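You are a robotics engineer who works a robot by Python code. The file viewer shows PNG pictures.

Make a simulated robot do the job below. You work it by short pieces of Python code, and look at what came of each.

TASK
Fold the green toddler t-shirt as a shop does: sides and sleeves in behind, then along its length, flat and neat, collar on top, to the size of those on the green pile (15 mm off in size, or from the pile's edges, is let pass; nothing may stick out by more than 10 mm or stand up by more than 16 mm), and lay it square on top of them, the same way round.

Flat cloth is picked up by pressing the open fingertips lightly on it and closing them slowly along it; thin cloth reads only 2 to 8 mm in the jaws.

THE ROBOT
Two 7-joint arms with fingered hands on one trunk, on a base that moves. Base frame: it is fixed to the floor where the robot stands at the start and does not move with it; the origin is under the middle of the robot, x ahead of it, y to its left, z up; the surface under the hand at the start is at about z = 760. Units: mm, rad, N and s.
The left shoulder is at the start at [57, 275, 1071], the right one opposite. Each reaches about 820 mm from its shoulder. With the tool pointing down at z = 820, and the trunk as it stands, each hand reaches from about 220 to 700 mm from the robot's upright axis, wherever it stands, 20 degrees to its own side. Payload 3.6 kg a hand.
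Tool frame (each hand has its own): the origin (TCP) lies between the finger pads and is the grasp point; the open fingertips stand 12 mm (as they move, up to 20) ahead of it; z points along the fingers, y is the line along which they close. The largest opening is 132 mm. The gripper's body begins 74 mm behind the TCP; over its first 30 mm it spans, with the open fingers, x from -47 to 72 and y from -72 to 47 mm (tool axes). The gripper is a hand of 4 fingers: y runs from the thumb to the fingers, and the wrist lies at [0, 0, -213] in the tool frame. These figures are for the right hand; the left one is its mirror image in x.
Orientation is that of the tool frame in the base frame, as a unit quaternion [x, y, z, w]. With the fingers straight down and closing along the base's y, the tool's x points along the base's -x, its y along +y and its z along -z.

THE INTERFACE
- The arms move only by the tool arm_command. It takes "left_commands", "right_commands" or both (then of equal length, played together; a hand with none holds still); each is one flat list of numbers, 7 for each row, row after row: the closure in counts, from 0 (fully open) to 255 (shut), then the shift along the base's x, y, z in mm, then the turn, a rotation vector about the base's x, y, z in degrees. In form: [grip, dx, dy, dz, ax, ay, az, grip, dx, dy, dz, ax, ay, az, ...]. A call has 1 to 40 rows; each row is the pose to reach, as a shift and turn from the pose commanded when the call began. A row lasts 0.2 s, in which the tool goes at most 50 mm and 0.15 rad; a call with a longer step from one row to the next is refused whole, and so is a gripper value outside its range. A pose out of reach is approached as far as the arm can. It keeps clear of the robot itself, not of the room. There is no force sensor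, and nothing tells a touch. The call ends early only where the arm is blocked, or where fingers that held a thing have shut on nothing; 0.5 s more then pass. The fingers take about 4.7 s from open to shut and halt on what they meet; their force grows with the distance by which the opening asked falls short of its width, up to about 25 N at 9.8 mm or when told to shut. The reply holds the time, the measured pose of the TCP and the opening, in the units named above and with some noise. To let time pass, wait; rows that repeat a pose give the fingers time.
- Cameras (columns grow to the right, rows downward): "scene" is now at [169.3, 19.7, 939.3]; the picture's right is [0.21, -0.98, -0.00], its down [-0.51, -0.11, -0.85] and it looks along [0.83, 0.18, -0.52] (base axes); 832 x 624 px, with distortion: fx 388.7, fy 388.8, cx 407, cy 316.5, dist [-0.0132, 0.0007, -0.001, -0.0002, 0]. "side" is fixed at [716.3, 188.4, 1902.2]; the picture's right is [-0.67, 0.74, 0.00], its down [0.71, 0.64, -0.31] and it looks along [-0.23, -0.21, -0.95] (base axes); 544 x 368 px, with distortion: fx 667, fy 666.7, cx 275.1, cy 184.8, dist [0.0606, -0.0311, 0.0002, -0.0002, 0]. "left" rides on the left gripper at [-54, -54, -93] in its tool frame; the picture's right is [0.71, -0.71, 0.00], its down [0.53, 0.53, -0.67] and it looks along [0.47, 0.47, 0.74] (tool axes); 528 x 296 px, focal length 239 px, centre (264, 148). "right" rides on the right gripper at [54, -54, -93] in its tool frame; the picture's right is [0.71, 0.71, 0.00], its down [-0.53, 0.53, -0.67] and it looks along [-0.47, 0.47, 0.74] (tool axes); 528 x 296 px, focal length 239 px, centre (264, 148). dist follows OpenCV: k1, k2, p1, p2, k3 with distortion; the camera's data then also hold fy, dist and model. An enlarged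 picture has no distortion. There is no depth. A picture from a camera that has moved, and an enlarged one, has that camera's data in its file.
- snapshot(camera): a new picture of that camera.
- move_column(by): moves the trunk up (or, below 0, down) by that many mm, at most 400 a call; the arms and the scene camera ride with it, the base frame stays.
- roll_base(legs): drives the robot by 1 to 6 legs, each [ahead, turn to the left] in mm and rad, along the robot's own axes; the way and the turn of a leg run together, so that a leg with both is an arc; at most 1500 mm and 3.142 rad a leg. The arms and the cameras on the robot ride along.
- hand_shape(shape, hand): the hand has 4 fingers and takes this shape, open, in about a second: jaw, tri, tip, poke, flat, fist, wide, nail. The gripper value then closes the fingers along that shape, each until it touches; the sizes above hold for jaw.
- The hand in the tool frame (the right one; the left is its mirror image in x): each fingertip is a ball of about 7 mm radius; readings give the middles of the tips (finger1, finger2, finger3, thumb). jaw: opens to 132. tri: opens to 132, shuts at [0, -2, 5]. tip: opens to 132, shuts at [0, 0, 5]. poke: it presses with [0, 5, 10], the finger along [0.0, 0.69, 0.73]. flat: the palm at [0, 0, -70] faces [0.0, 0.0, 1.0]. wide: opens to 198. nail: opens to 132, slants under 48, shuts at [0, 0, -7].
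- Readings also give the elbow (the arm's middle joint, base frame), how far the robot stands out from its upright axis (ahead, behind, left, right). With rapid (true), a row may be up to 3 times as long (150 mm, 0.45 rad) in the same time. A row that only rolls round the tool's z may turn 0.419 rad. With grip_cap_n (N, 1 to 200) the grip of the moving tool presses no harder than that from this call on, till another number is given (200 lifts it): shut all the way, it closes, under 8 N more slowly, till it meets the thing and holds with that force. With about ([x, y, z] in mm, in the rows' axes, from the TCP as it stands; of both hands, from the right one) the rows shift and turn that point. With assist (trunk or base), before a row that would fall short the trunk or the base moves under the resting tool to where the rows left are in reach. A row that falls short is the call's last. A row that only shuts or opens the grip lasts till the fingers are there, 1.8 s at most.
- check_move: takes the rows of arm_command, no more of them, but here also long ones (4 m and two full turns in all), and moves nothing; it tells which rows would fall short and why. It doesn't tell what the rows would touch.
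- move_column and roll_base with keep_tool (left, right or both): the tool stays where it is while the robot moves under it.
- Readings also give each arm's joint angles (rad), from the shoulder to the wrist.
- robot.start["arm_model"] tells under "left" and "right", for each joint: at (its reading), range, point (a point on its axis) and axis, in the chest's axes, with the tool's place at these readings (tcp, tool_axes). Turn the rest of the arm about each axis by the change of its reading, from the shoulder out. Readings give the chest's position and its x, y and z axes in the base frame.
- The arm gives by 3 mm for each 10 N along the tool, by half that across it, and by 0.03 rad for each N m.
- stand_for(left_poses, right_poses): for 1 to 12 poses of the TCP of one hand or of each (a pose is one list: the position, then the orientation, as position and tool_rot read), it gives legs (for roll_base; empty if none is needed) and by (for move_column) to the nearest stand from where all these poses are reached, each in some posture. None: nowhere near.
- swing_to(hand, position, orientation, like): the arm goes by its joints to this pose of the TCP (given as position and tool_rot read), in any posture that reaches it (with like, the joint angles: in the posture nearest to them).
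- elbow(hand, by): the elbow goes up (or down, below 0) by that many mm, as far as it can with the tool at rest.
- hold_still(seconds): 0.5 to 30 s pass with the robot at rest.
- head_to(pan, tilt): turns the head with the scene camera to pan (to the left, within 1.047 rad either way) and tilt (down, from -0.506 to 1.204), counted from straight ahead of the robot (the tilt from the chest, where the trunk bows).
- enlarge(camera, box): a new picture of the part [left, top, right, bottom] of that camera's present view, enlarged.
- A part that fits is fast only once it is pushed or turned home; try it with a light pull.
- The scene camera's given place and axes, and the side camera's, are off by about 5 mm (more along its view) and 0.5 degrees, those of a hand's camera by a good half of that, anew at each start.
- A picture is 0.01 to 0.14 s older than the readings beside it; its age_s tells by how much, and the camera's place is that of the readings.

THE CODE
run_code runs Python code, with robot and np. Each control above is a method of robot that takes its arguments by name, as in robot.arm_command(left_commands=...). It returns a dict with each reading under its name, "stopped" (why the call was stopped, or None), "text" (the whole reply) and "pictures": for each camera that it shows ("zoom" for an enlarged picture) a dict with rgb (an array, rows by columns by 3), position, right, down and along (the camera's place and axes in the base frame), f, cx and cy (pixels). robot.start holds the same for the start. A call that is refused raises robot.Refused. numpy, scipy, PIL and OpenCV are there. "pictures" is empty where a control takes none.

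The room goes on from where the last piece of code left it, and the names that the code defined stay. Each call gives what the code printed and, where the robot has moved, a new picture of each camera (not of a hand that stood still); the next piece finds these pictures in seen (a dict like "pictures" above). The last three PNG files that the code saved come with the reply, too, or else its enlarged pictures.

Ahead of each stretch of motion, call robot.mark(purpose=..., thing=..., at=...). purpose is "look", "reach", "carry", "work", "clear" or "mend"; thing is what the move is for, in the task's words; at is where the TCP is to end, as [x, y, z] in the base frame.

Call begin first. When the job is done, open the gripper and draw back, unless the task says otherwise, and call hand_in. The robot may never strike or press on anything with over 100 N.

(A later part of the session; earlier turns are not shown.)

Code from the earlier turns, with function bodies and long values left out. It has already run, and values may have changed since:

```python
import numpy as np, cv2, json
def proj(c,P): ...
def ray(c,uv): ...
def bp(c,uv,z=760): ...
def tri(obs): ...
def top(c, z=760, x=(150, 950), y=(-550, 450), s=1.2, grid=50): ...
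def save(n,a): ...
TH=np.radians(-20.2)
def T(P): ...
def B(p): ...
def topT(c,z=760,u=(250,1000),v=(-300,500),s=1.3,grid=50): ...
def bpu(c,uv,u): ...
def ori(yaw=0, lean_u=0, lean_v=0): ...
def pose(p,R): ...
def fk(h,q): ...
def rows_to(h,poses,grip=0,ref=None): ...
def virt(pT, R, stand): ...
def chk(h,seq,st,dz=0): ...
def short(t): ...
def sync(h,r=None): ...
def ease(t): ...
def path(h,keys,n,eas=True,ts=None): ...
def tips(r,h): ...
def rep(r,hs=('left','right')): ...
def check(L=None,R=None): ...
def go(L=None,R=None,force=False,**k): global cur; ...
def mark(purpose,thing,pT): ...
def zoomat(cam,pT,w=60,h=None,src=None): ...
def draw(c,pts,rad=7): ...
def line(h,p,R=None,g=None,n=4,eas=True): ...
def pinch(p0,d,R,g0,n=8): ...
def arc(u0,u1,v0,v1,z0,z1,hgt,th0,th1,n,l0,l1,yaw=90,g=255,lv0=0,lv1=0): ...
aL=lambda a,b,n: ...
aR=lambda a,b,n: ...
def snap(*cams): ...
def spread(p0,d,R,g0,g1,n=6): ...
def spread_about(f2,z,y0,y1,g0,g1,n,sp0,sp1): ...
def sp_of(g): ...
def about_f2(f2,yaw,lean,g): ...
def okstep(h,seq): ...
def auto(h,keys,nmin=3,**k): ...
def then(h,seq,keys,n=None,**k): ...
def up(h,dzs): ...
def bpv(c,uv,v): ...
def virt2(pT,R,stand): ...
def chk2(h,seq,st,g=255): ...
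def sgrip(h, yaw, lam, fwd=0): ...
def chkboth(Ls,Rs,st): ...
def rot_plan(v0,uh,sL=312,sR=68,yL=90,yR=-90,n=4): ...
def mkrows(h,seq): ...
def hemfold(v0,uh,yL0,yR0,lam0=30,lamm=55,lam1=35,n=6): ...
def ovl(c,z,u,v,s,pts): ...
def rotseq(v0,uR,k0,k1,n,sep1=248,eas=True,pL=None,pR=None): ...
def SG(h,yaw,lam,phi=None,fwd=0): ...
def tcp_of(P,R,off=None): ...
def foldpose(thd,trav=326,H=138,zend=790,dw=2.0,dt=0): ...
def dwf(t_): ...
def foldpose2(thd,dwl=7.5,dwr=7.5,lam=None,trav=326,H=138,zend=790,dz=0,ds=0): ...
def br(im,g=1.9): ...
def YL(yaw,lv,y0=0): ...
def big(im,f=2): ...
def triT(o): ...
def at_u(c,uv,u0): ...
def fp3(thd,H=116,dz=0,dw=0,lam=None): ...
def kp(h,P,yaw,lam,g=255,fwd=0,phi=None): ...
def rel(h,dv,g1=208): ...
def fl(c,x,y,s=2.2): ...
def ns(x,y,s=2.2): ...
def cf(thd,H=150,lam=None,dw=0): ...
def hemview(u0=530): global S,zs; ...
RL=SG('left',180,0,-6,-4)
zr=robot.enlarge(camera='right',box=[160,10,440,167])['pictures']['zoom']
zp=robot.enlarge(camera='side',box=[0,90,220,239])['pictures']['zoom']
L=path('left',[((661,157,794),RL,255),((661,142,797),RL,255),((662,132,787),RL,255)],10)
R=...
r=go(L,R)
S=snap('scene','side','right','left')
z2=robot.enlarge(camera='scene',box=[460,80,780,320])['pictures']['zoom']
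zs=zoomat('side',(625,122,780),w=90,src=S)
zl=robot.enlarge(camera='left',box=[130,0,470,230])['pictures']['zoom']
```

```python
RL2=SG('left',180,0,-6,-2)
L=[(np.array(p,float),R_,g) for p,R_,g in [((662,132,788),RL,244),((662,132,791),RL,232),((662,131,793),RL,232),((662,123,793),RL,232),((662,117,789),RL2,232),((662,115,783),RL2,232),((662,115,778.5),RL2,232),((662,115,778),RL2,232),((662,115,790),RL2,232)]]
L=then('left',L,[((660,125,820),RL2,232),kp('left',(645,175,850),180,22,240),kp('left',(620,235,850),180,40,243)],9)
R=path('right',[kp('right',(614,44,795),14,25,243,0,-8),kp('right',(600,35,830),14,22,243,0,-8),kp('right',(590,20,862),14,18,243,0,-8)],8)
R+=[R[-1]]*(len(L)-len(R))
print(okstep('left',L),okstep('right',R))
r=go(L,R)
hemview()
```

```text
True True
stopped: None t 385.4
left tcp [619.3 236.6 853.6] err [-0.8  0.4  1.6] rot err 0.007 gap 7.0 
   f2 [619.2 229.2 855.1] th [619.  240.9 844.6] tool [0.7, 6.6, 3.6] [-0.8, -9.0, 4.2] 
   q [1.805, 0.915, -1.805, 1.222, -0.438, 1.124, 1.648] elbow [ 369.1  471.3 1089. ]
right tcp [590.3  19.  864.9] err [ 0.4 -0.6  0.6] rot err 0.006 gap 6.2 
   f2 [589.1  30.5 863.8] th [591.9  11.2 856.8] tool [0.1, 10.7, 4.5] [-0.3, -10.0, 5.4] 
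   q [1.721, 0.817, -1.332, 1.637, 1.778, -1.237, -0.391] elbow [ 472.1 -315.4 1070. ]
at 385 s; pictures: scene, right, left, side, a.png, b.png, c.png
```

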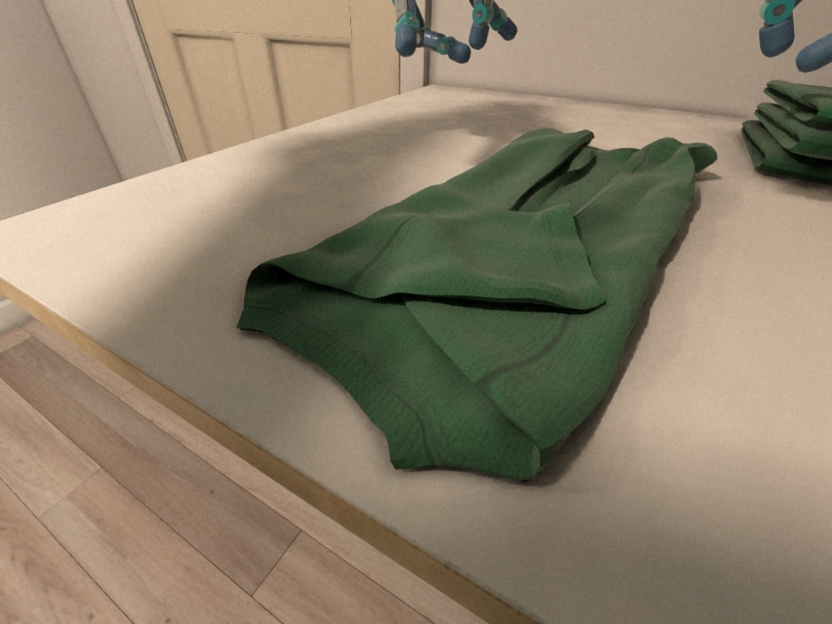

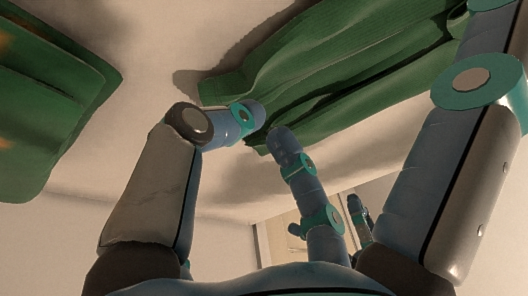

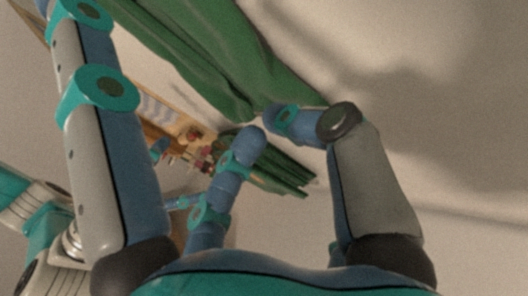

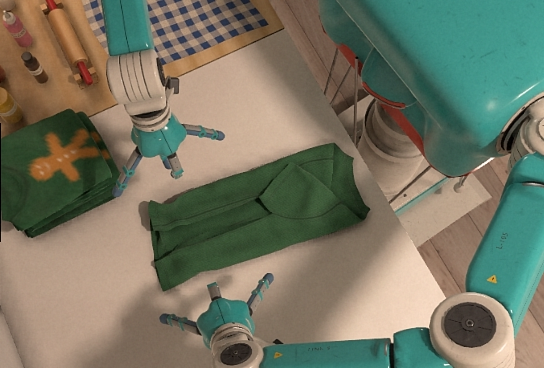

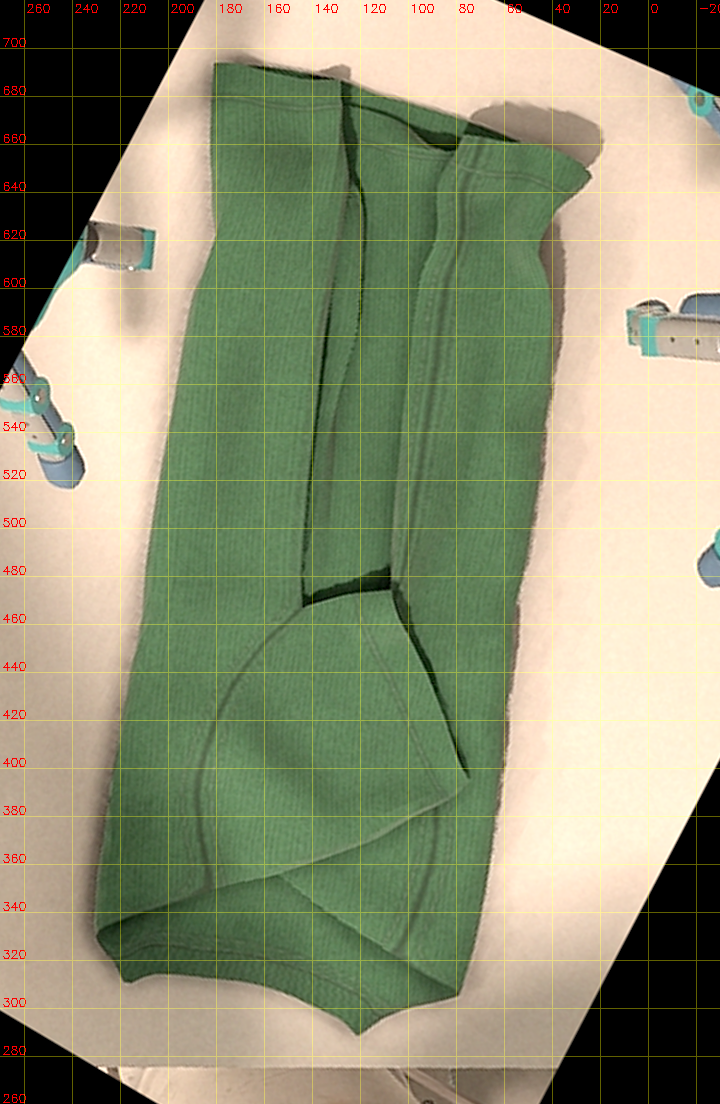

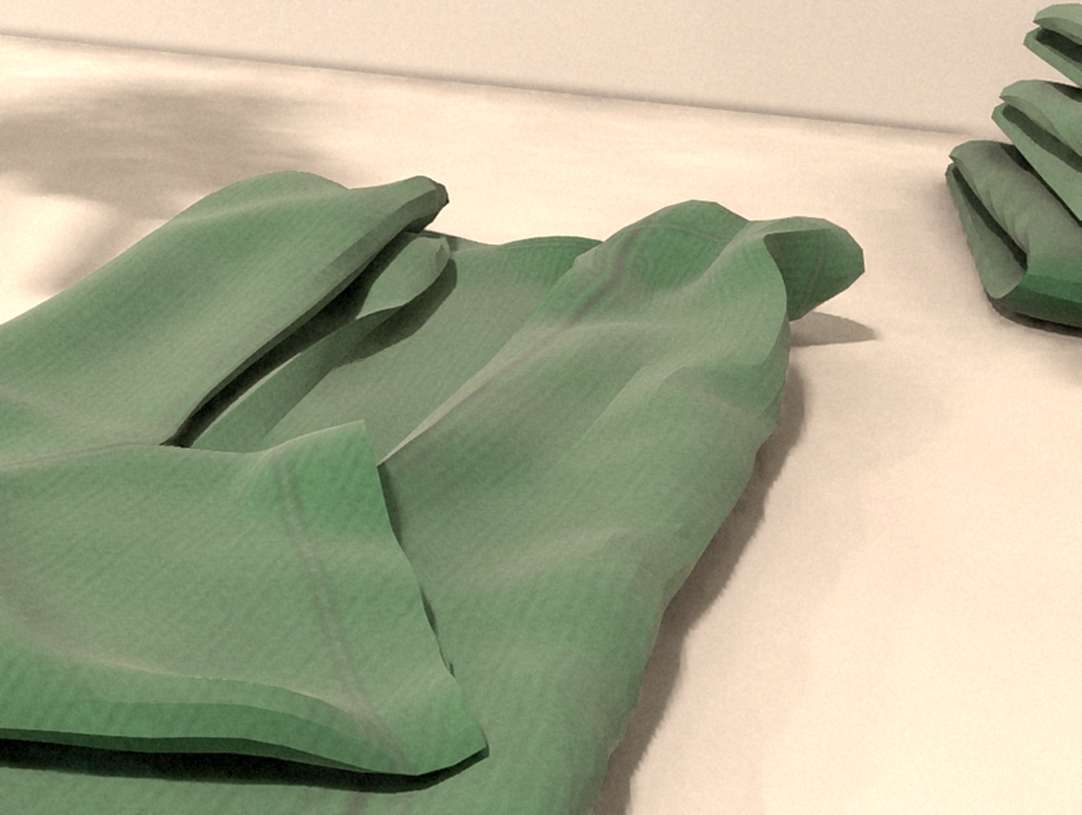

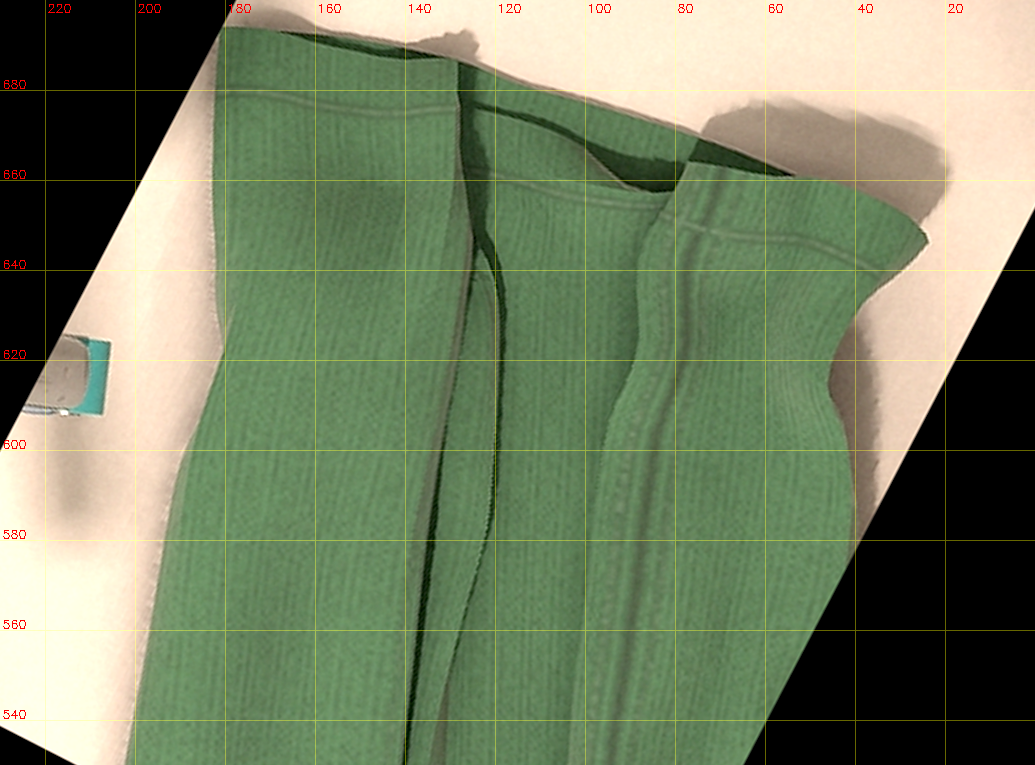

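```python
zp=robot.enlarge(camera='side',box=[0,95,220,244])['pictures']['zoom']
save('a.png',br(topT(zp,815,u=(650,900),v=(-210,30),s=4,grid=20),2.0))
save('c.png',big(br(zp['rgb'],2.0),2))
zr=robot.enlarge(camera='right',box=[0,0,200,220])['pictures']['zoom']
save('b.png',big(br(np.ascontiguousarray(zr['rgb'][::-1,::-1]),2.6),2.2))
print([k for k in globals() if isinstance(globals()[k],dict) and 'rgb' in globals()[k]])
print(robot.start['pictures'].keys())
```

```text
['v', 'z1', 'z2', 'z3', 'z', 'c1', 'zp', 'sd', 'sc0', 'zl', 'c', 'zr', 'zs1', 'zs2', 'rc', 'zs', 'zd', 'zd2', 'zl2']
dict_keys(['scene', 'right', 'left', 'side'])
at 385 s; pictures: a.png, c.png, b.png
```

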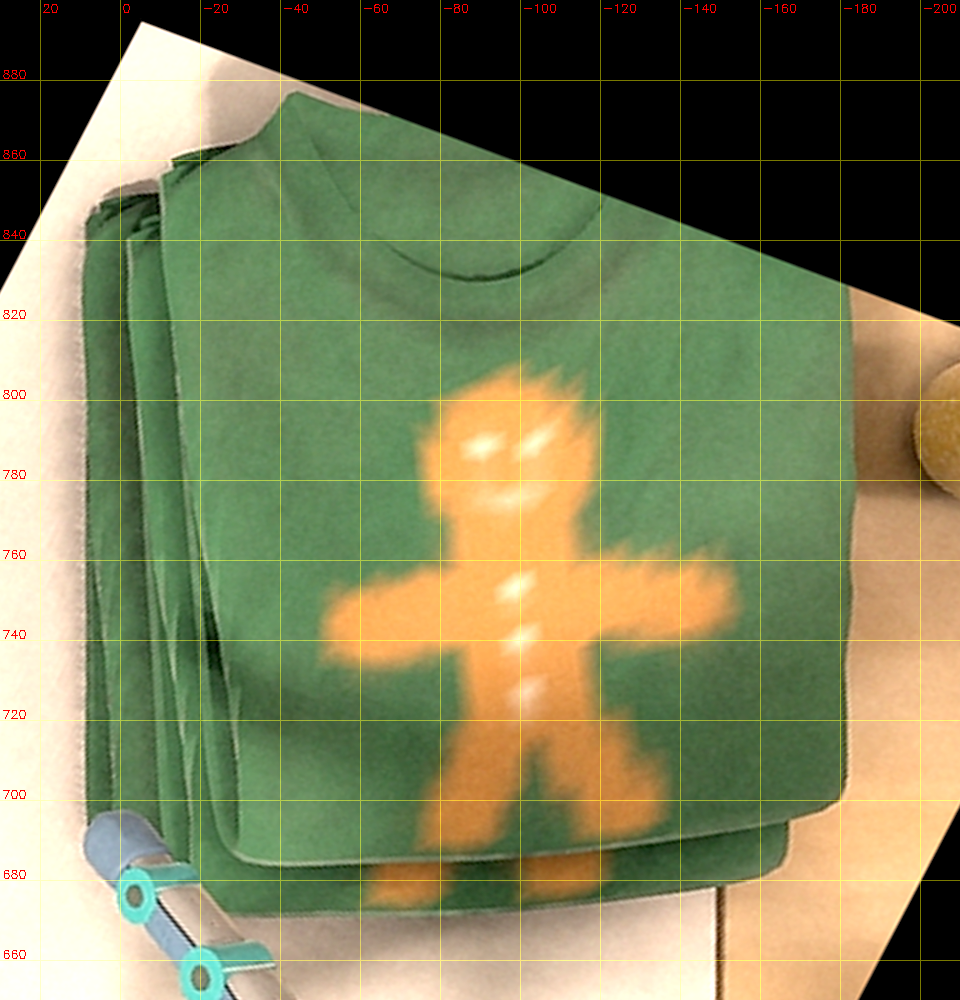

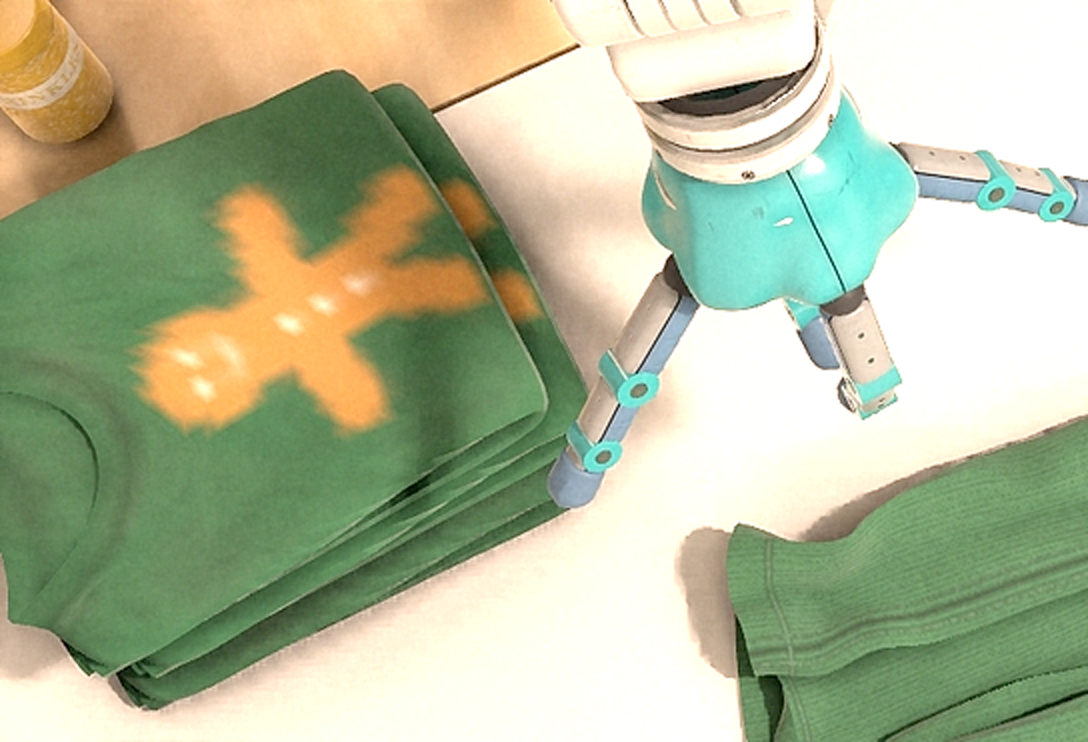

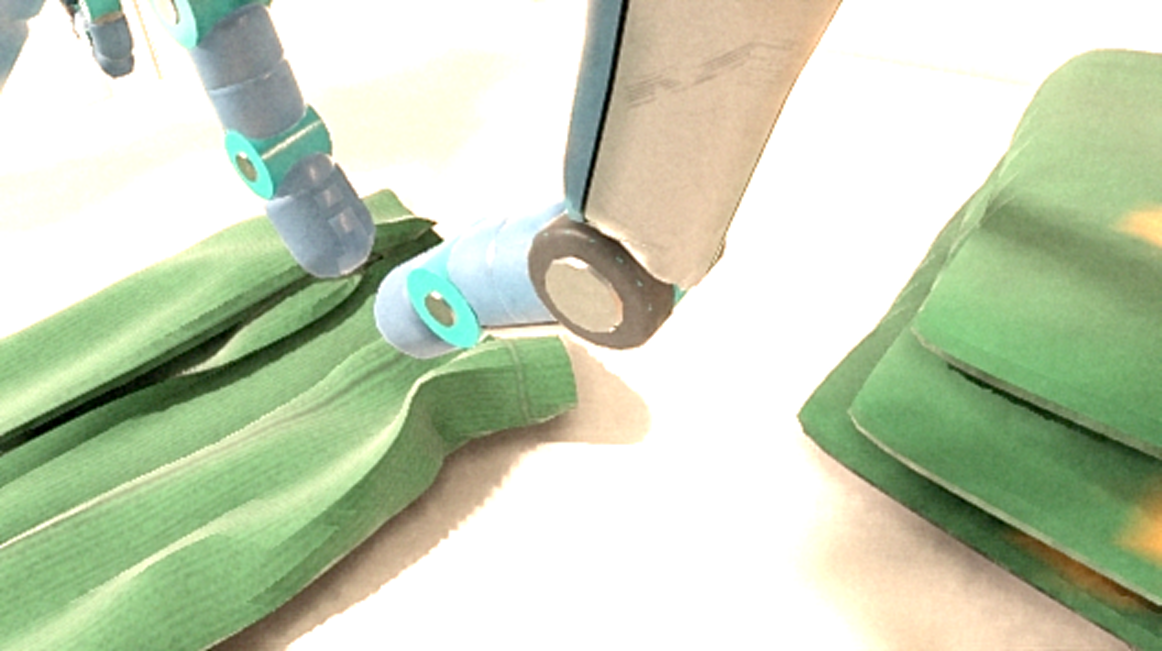

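```python
for k in ['z1','z2','c1','sd','zs1','zs2','zd','zd2','zl2','rc','c','v','z']:
    c_=globals()[k]
    try: print(k,T(c_['position']).round(),round(c_['f']),c_['rgb'].shape,proj(c_,B((770,-87,815))).round())
    except Exception as e: print(k,e)
s0=robot.start['pictures']['side']
a=br(topT(s0,815,u=(650,900),v=(-210,30),s=2.6,grid=20),2.0);b=br(topT(S['side'],815,u=(650,900),v=(-210,30),s=2.6,grid=20),2.0)
save('a.png',np.hstack([a,b]))
```

```text
z1 [ 607.  424. 1902.] 2298 (371, 544, 3) [177. 185.]
z2 [231.  81. 877.] 992 (627, 832, 3) [1111.   44.]
c1 [169.  13. 958.] 389 (624, 832, 3) [414. 269.]
sd [ 607.  424. 1902.] 667 (368, 544, 3) [ 53. 170.]
zs1 [ 607.  424. 1902.] 2595 (371, 544, 3) [-723. -289.]
zs2 [ 607.  424. 1902.] 2595 (371, 544, 3) [-456.  212.]
zd [ 607.  424. 1902.] 1213 (371, 544, 3) [-105.  116.]
zd2 [ 607.  424. 1902.] 2931 (371, 544, 3) [-427.  -68.]
zl2 [705. 167. 880.] 295 (296, 528, 3) [733. 276.]
rc [ 474. -290. 1000.] 239 (296, 528, 3) [-648. -296.]
c [225.  80. 927.] 389 (624, 832, 3) [843. 155.]
v [ 607.  424. 1902.] 667 (368, 544, 3) [ 53. 170.]
z [ 607.  424. 1902.] 2427 (371, 544, 3) [-220.  -39.]
at 385 s; pictures: a.png
```

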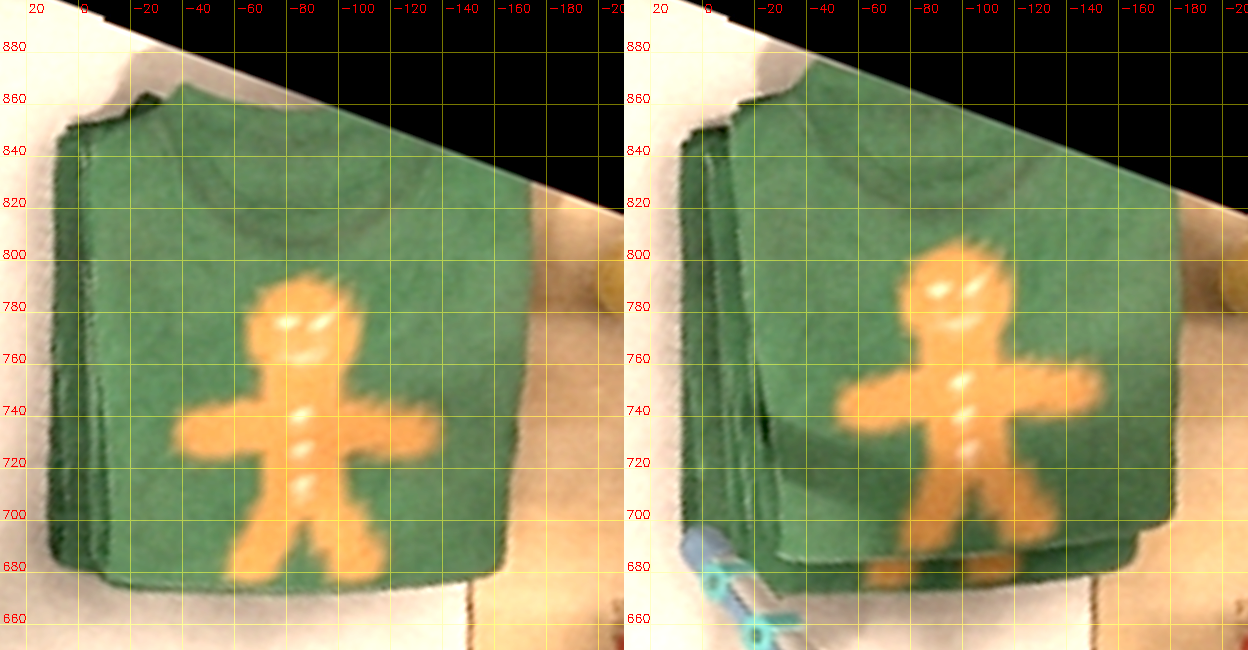

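```python
PHI=-8.3;sv=np.array([np.cos(np.radians(PHI)),np.sin(np.radians(PHI)),0]);tv=np.array([-sv[1],sv[0],0])
O=np.array([317.5,154.5,0])
def st_(s,t,z): return O+sv*s+tv*t+[0,0,z]
pL=st_(15,71,0)+[0,-6,0];pR=st_(11,-71,0)+[0,-2,0];print(pL,pR)
RLc=SG('left',0,10,None,4);RRc=SG('right',180,3,None,4)
L=path('left',[((540,250,860),SG('left',130,30),230),((440,252,860),SG('left',65,22),220),(pL+[15,14,840],SG('left',10,14,None,3),215),(pL+[0,0,812],RLc,215)],33,eas=False)
R=path('right',[((520,15,868),SG('right',60,14),230),((430,25,862),SG('right',120,10),220),(pR+[15,-14,840],SG('right',170,6,None,3),215),(pR+[0,0,812],RRc,215)],33,eas=False)
print(okstep('left',L),okstep('right',R));print(check(L,R))
```

```text
[342.6 216.6   0. ] [318.1  80.7   0. ]
True True
left hand would fall short: row 33 (row 33: joint 3, 4 at its end (1 is at the shoulder); short by 16.0 mm and 0.07 rad; the last pose is in reach with the trunk moved by -50.0 mm; with assist the robot looks for a place from which the rows are in reach)
at 385 s; pictures: scene, side
```

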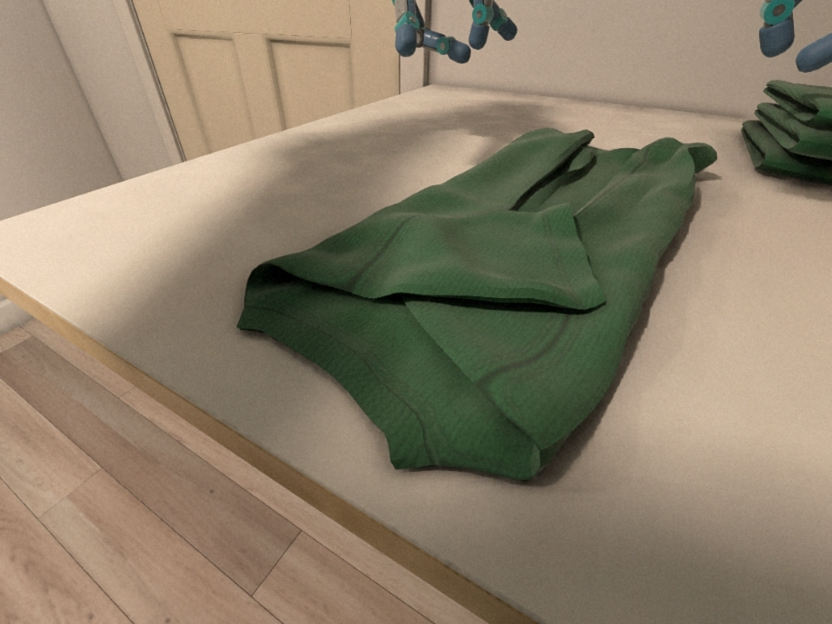

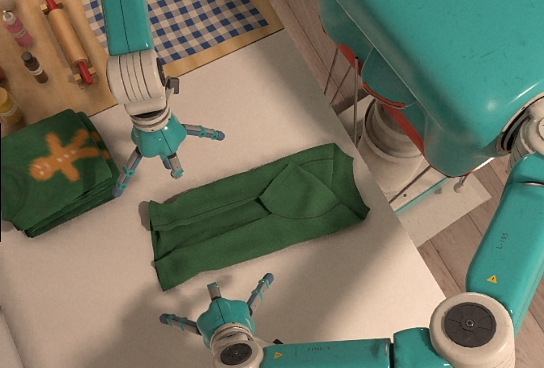

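```python
def cpose(s,H,yw,lam,w=70,t0=0,g=255,fwd=0,ds=0):
    a=st_(s+ds,t0+w,760+H)+[0,-6,0];b=st_(s-ds,t0-w,760+H)+[0,-2,0]
    RL=SG('left',yw,lam,None,fwd);RR=SG('right',180-yw,lam,None,fwd)
    return (tcp_of(a,RL),RL,g),(tcp_of(b,RR),RR,g)
KEY=[(13,14,0,7),(14,40,10,28),(20,80,35,48),(32,112,55,58),(95,150,75,63),(165,162,95,64),(229,146,115,62),(280,85,138,55),(308,48,158,42),(320,30,173,33)]
P=[cpose(*k) for k in KEY]
Ls=[L[10],L[21],L[-1],(pL+[0,0,776],RLc,215)]+[p[0] for p in P];Rs=[R[10],R[21],R[-1],(pR+[0,0,776],RRc,215)]+[p[1] for p in P]
for u_ in (30,40,50,58):
    st=(u_,27.5+(u_-73.5)*0.114,6.5)
    print(u_,chkboth(Ls,Rs,st))
```

```text
30 ok
40 right hand: row 8 (row 8: the arm would meet the robot's body; short by 21.0 mm and 0.244 rad
50 right hand: row 7, 8, 9 (row 7: joint 4, 6 at its end; short by 4.0 mm and 0.052 rad
58 right hand: row 7, 8, 9 (row 7: joint 4, 6 at its end; short by 8.0 mm and 0.105 rad
at 385 s; pictures: scene, side
```

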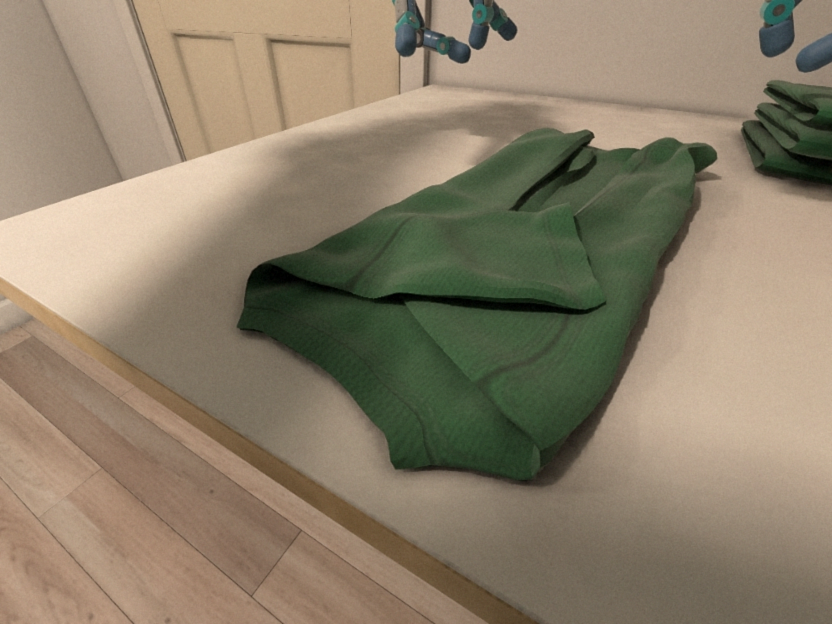

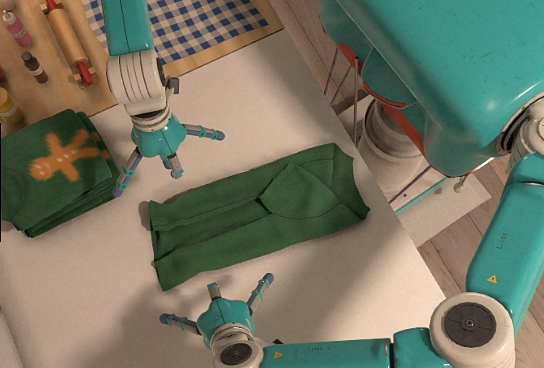

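```python
mark('reach','green toddler t-shirt (shoulder corners)',pL+[0,0,812])
r=robot.roll_base(legs=[[-44,0]]);cur=r
bx,by,bh=r['robot x, y, heading'];sync('left');sync('right')
print(r['stopped'],T([bx,by,0]),np.degrees(bh-TH))
L=path('left',[((510,248,858),SG('left',130,30),230),((430,252,858),SG('left',65,22),220),(pL+[15,14,840],SG('left',10,14,None,3),215),(pL+[0,0,812],RLc,215)],31,eas=False)
R=path('right',[((490,15,866),SG('right',60,14),230),((420,25,860),SG('right',120,10),220),(pR+[15,-14,840],SG('right',170,6,None,3),215),(pR+[0,0,812],RRc,215)],31,eas=False)
print(okstep('left',L),okstep('right',R))
r=go(L,R)
S=snap('scene','side','left','right')
zl=robot.enlarge(camera='left',box=[110,0,430,200])['pictures']['zoom']
zr=robot.enlarge(camera='right',box=[100,0,420,200])['pictures']['zoom']
tl=tips(cur,'left');tr=tips(cur,'right')
a=br(ovl(zl,772,(290,400),(170,270),5,[tl[1],tl[3]]),2.2);b=br(ovl(zr,770,(270,380),(30,130),5,[tr[1],tr[3]]),2.2)
save('a.png',np.hstack([a,b]))
```

```text
None [31.3 19.   0. ] 6.735491814425655
True True
stopped: None t 393.5
left tcp [342.5 216.3 811.6] err [-0.1 -0.3 -0.4] rot err 0.007 gap 21.1 
   f2 [345.1 231.5 804.3] th [340.1 198.2 809.6] tool [0.2, 16.5, 4.6] [-0.2, -17.6, 5.1] 
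   q [1.792, 1.176, -1.587, 2.407, -1.491, 1.084, -0.267] elbow [ 270.4  524.9 1106. ]
right tcp [318.   80.4 811.7] err [-0.2 -0.2 -0.3] rot err 0.007 gap 20.3 
   f2 [316.9  64.1 806.2] th [320.8  98.  807.6] tool [0.8, 16.6, 4.7] [0.1, -17.5, 5.0] 
   q [1.817, 0.386, -1.361, 2.058, 1.576, -1.442, -2.414] elbow [ 432.4 -182.7 1063. ]
at 393 s; pictures: scene, right, left, side, a.png
```

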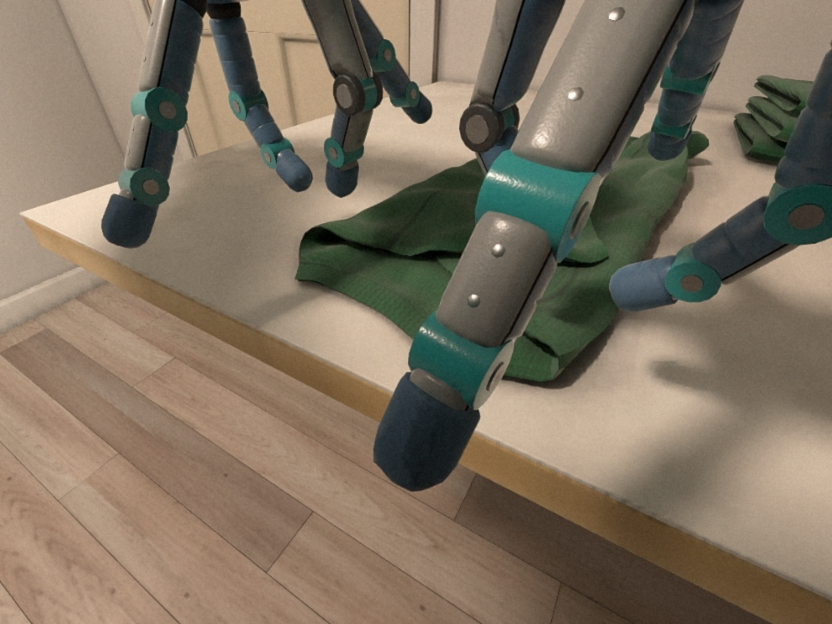

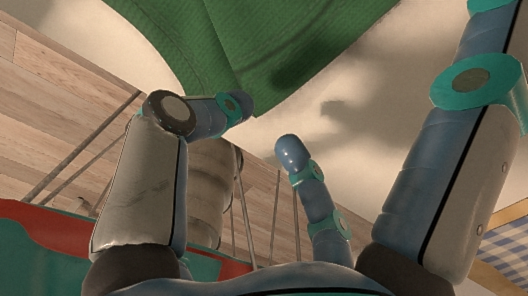

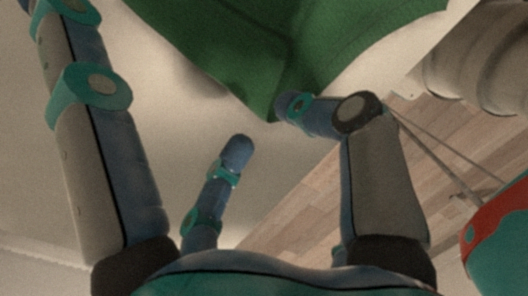

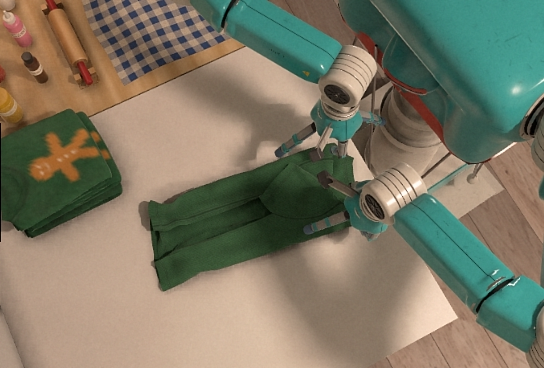

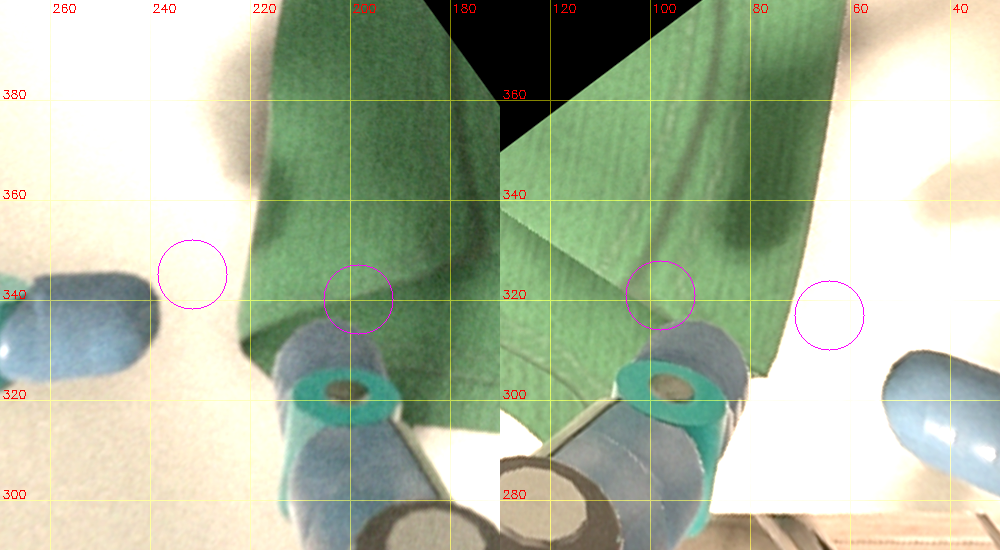

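```python
gL=np.array([346.5,215.3,776.8]);gR=np.array([319,79.5,775.2])
L=path('left',[(gL,RLc,215)],5)+pinch(gL,-tv*1.5+[0,0,-1.2],RLc,215,7)
R=path('right',[(gR,RRc,215)],5)+pinch(gR,tv*2+[0,0,-1.2],RRc,215,7)
mark('reach','green toddler t-shirt (shoulder corners)',gL)
r=go(L,R)
S=snap('scene','side','left','right')
z2=robot.enlarge(camera='scene',box=[230,160,650,450])['pictures']['zoom']
save('b.png',big(br(z2['rgb'],1.8),1.3))
zl=robot.enlarge(camera='left',box=[170,40,370,190])['pictures']['zoom']
zr=robot.enlarge(camera='right',box=[160,40,360,190])['pictures']['zoom']
save('a.png',np.hstack([br(zl['rgb'],2.5),br(zr['rgb'],2.5)]))
```

```text
stopped: None t 397.4
left tcp [345.8 214.1 775.6] err [-0.5  0.2  0. ] rot err 0.003 gap 13.7 
   f2 [346.4 219.3 772.8] th [344.6 206.6 774.8] tool [0.3, 5.7, 1.8] [0.1, -7.3, 2.1] 
   q [1.71, 1.124, -1.628, 2.386, -1.618, 1.049, -0.229] elbow [ 283.7  520.9 1082.1]
right tcp [319.7  81.5 775.4] err [0.4 0.  1.4] rot err 0.005 gap 12.9 
   f2 [318.6  76.3 774. ] th [321.1  89.6 773.5] tool [-0.5, 5.4, 1.1] [0.1, -8.1, 2.3] 
   q [1.758, 0.356, -1.433, 2.046, 1.485, -1.401, -2.405] elbow [ 434.8 -179.9 1040. ]
at 397 s; pictures: scene, right, left, side, b.png, a.png
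```

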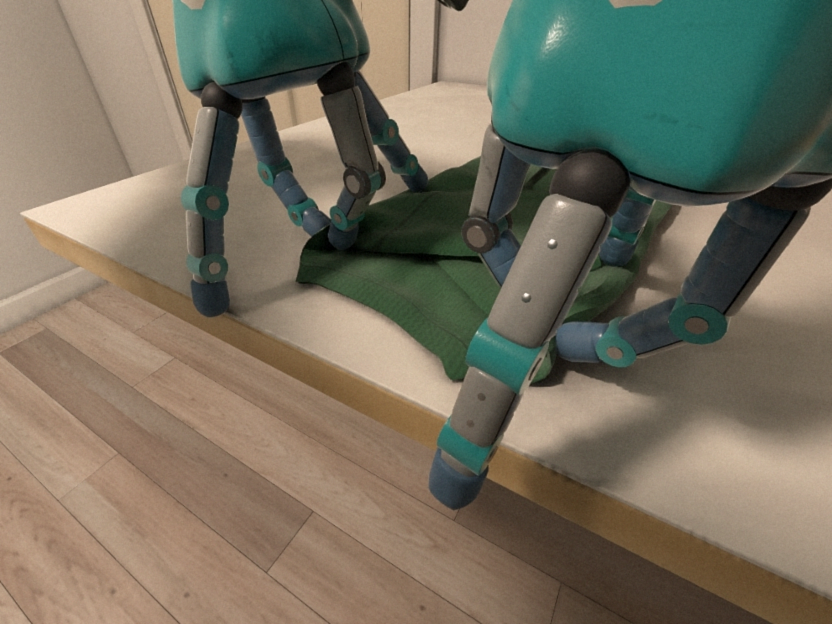

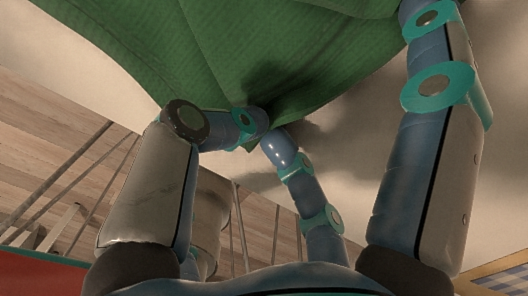

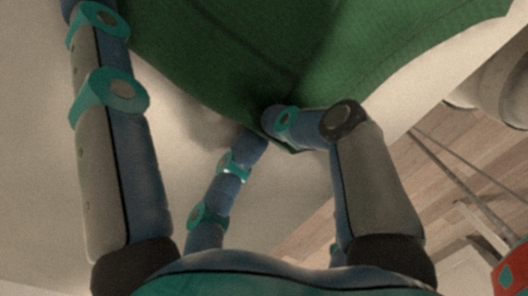

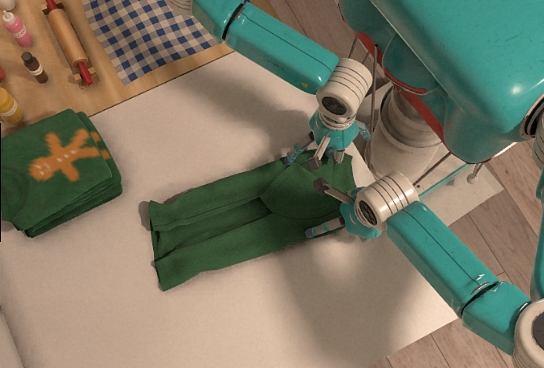

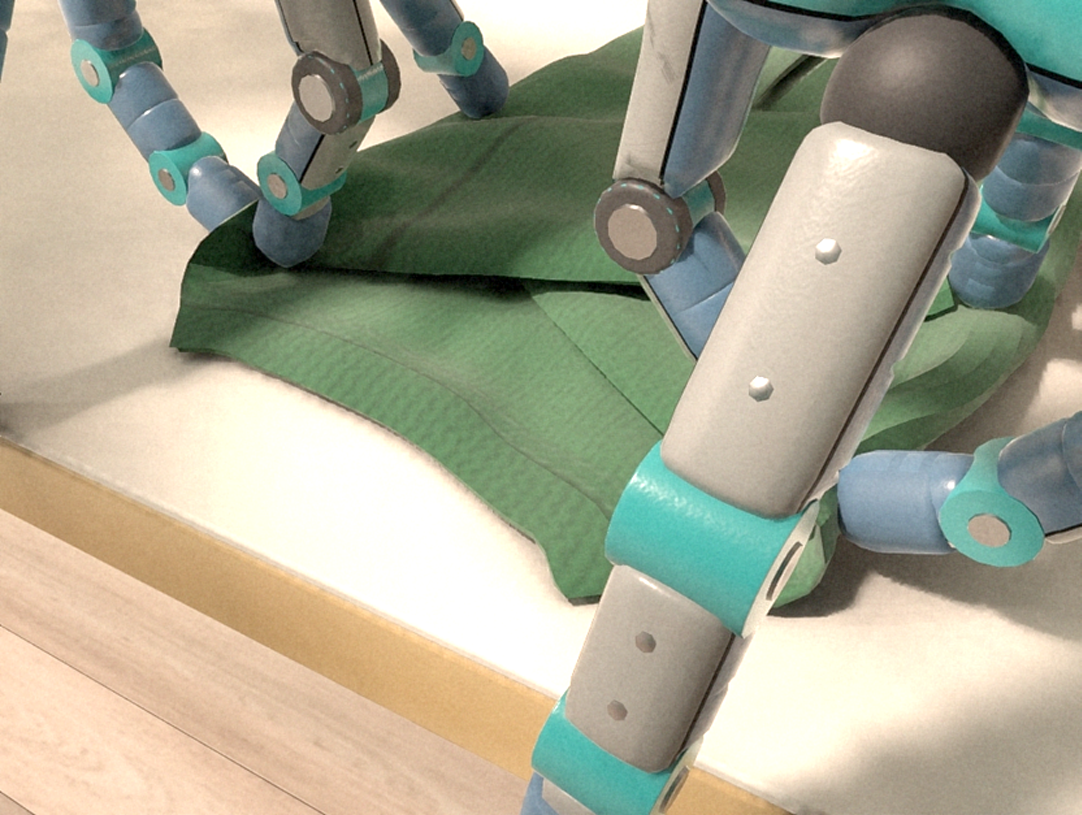

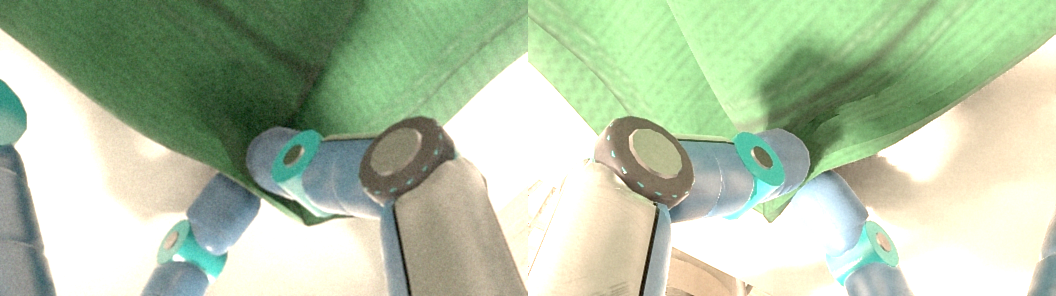

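```python
def cpose(s,H,yw,lam,w=75,t0=0.7,g=255,fwd=0,ds=0):
    a=st_(s+ds,t0+w,760+H)+[0,-7.5,0];b=st_(s-ds,t0-w,760+H)+[0,-2,0]
    RL=SG('left',yw,lam,None,fwd);RR=SG('right',180-yw,lam,None,fwd)
    return (tcp_of(a,RL),RL,g),(tcp_of(b,RR),RR,g)
K1=[cpose(15,30,2,16,70,ds=2.5,fwd=3),cpose(16,55,15,34,72.5,ds=2),cpose(22,85,34,47,74,ds=1.5),cpose(32,110,52,55,75,ds=1.4)]
ts=[0.2,0.47,0.76,1]
L=path('left',[k[0] for k in K1],16,ts=ts);R=path('right',[k[1] for k in K1],16,ts=ts)
print(okstep('left',L),okstep('right',R))
mark('work','green toddler t-shirt (fold along its length)',cpose(320,30,173,33)[0][0])
r=go(L,R)
S=snap('scene','side','left','right')
z3=zoomat('side',(490,130,800),w=135,src=S)
save('a.png',br(topT(z3,770,u=(260,720),v=(-30,270),s=2.4,grid=20),1.6))
save('b.png',np.vstack([big(br(S['left']['rgb'],2.0),2),big(br(S['right']['rgb'],2.0),2)]))
```

```text
True True
stopped: stopped in row 16 (right hand): the arm was blocked; the commanded pose is now the measured one t 401.0
left tcp [356.7 219.6 863.3] err [-4.8  0.5 -7.9] rot err 0.109 gap 11.3 
   f2 [354.7 220.7 860.6] th [362.8 212.5 866.2] tool [-0.4, 3.4, 1.0] [-0.5, -9.3, 3.0] 
   q [1.471, 1.477, -1.438, 2.192, -0.613, 0.817, -0.475] elbow [ 188.5  588.3 1067.1]
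right tcp [334.6  73.  865. ] err [-2.   0.4 -6.2] rot err 0.113 gap 12.9 
   f2 [331.   71.9 861.6] th [341.2  77.3 868. ] tool [0.3, 5.0, 0.8] [0.1, -8.1, 2.3] 
   q [0.908, 0.52, -0.721, 2.51, 0.935, -1.4, -1.92] elbow [ 371.4 -320.4  824.9]
time: 401.0
left_position: [410.6, 82.9, 863.3]
left_tool_rot: [-0.138, 0.887, -0.349, -0.27]
left_finger_gap: 11.3
left_shape: tip
left_fingertips: [[-74.9, -0.8, 4.1], [-0.4, 3.4, 1.0], [75.0, 0.2, 3.8], [-0.5, -9.3, 3.0]]
left_joint angles: [1.471, 1.477, -1.438, 2.192, -0.613, 0.817, -0.475]
left_elbow: [380.0, 487.0, 1067.1]
right_position: [339.2, -47.0, 865.0]
right_tool_rot: [0.714, -0.543, -0.068, -0.437]
right_finger_gap: 12.9
right_shape: tip
right_fingertips: [[75.8, -0.6, 4.5], [0.3, 5.0, 0.8], [-76.2, 0.0, 3.7], [0.1, -8.1, 2.3]]
right_joint angles: [0.908, 0.52, -0.721, 2.51, 0.935, -1.4, -1.92]
right_elbow: [237.9, -428.9, 824.9]
left joints allow a turn about the tool's z of: [2.967, -4.189]
right joints allow a turn about the tool's z of: [2.443, -1.047]
trunk travel left (down, up): [-277.0, 399.0]
robot x, y, heading: [36.1, 6.9, -0.235]
stands out: [470.0, 260.0, 620.0, 460.0]
chest position: [61.2, 4.7, 999.0]
chest axes: [[0.9651, -0.2357, -0.1142], [0.2371, 0.9715, -0.0008], [0.1111, -0.0263, 0.9935]]
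head pan, tilt: [0.419, 0.681]
stopped in row 16 (right hand): the arm was blocked; the commanded pose is now the measured one
at 401 s; pictures: scene, right, left, side, a.png, b.png
```

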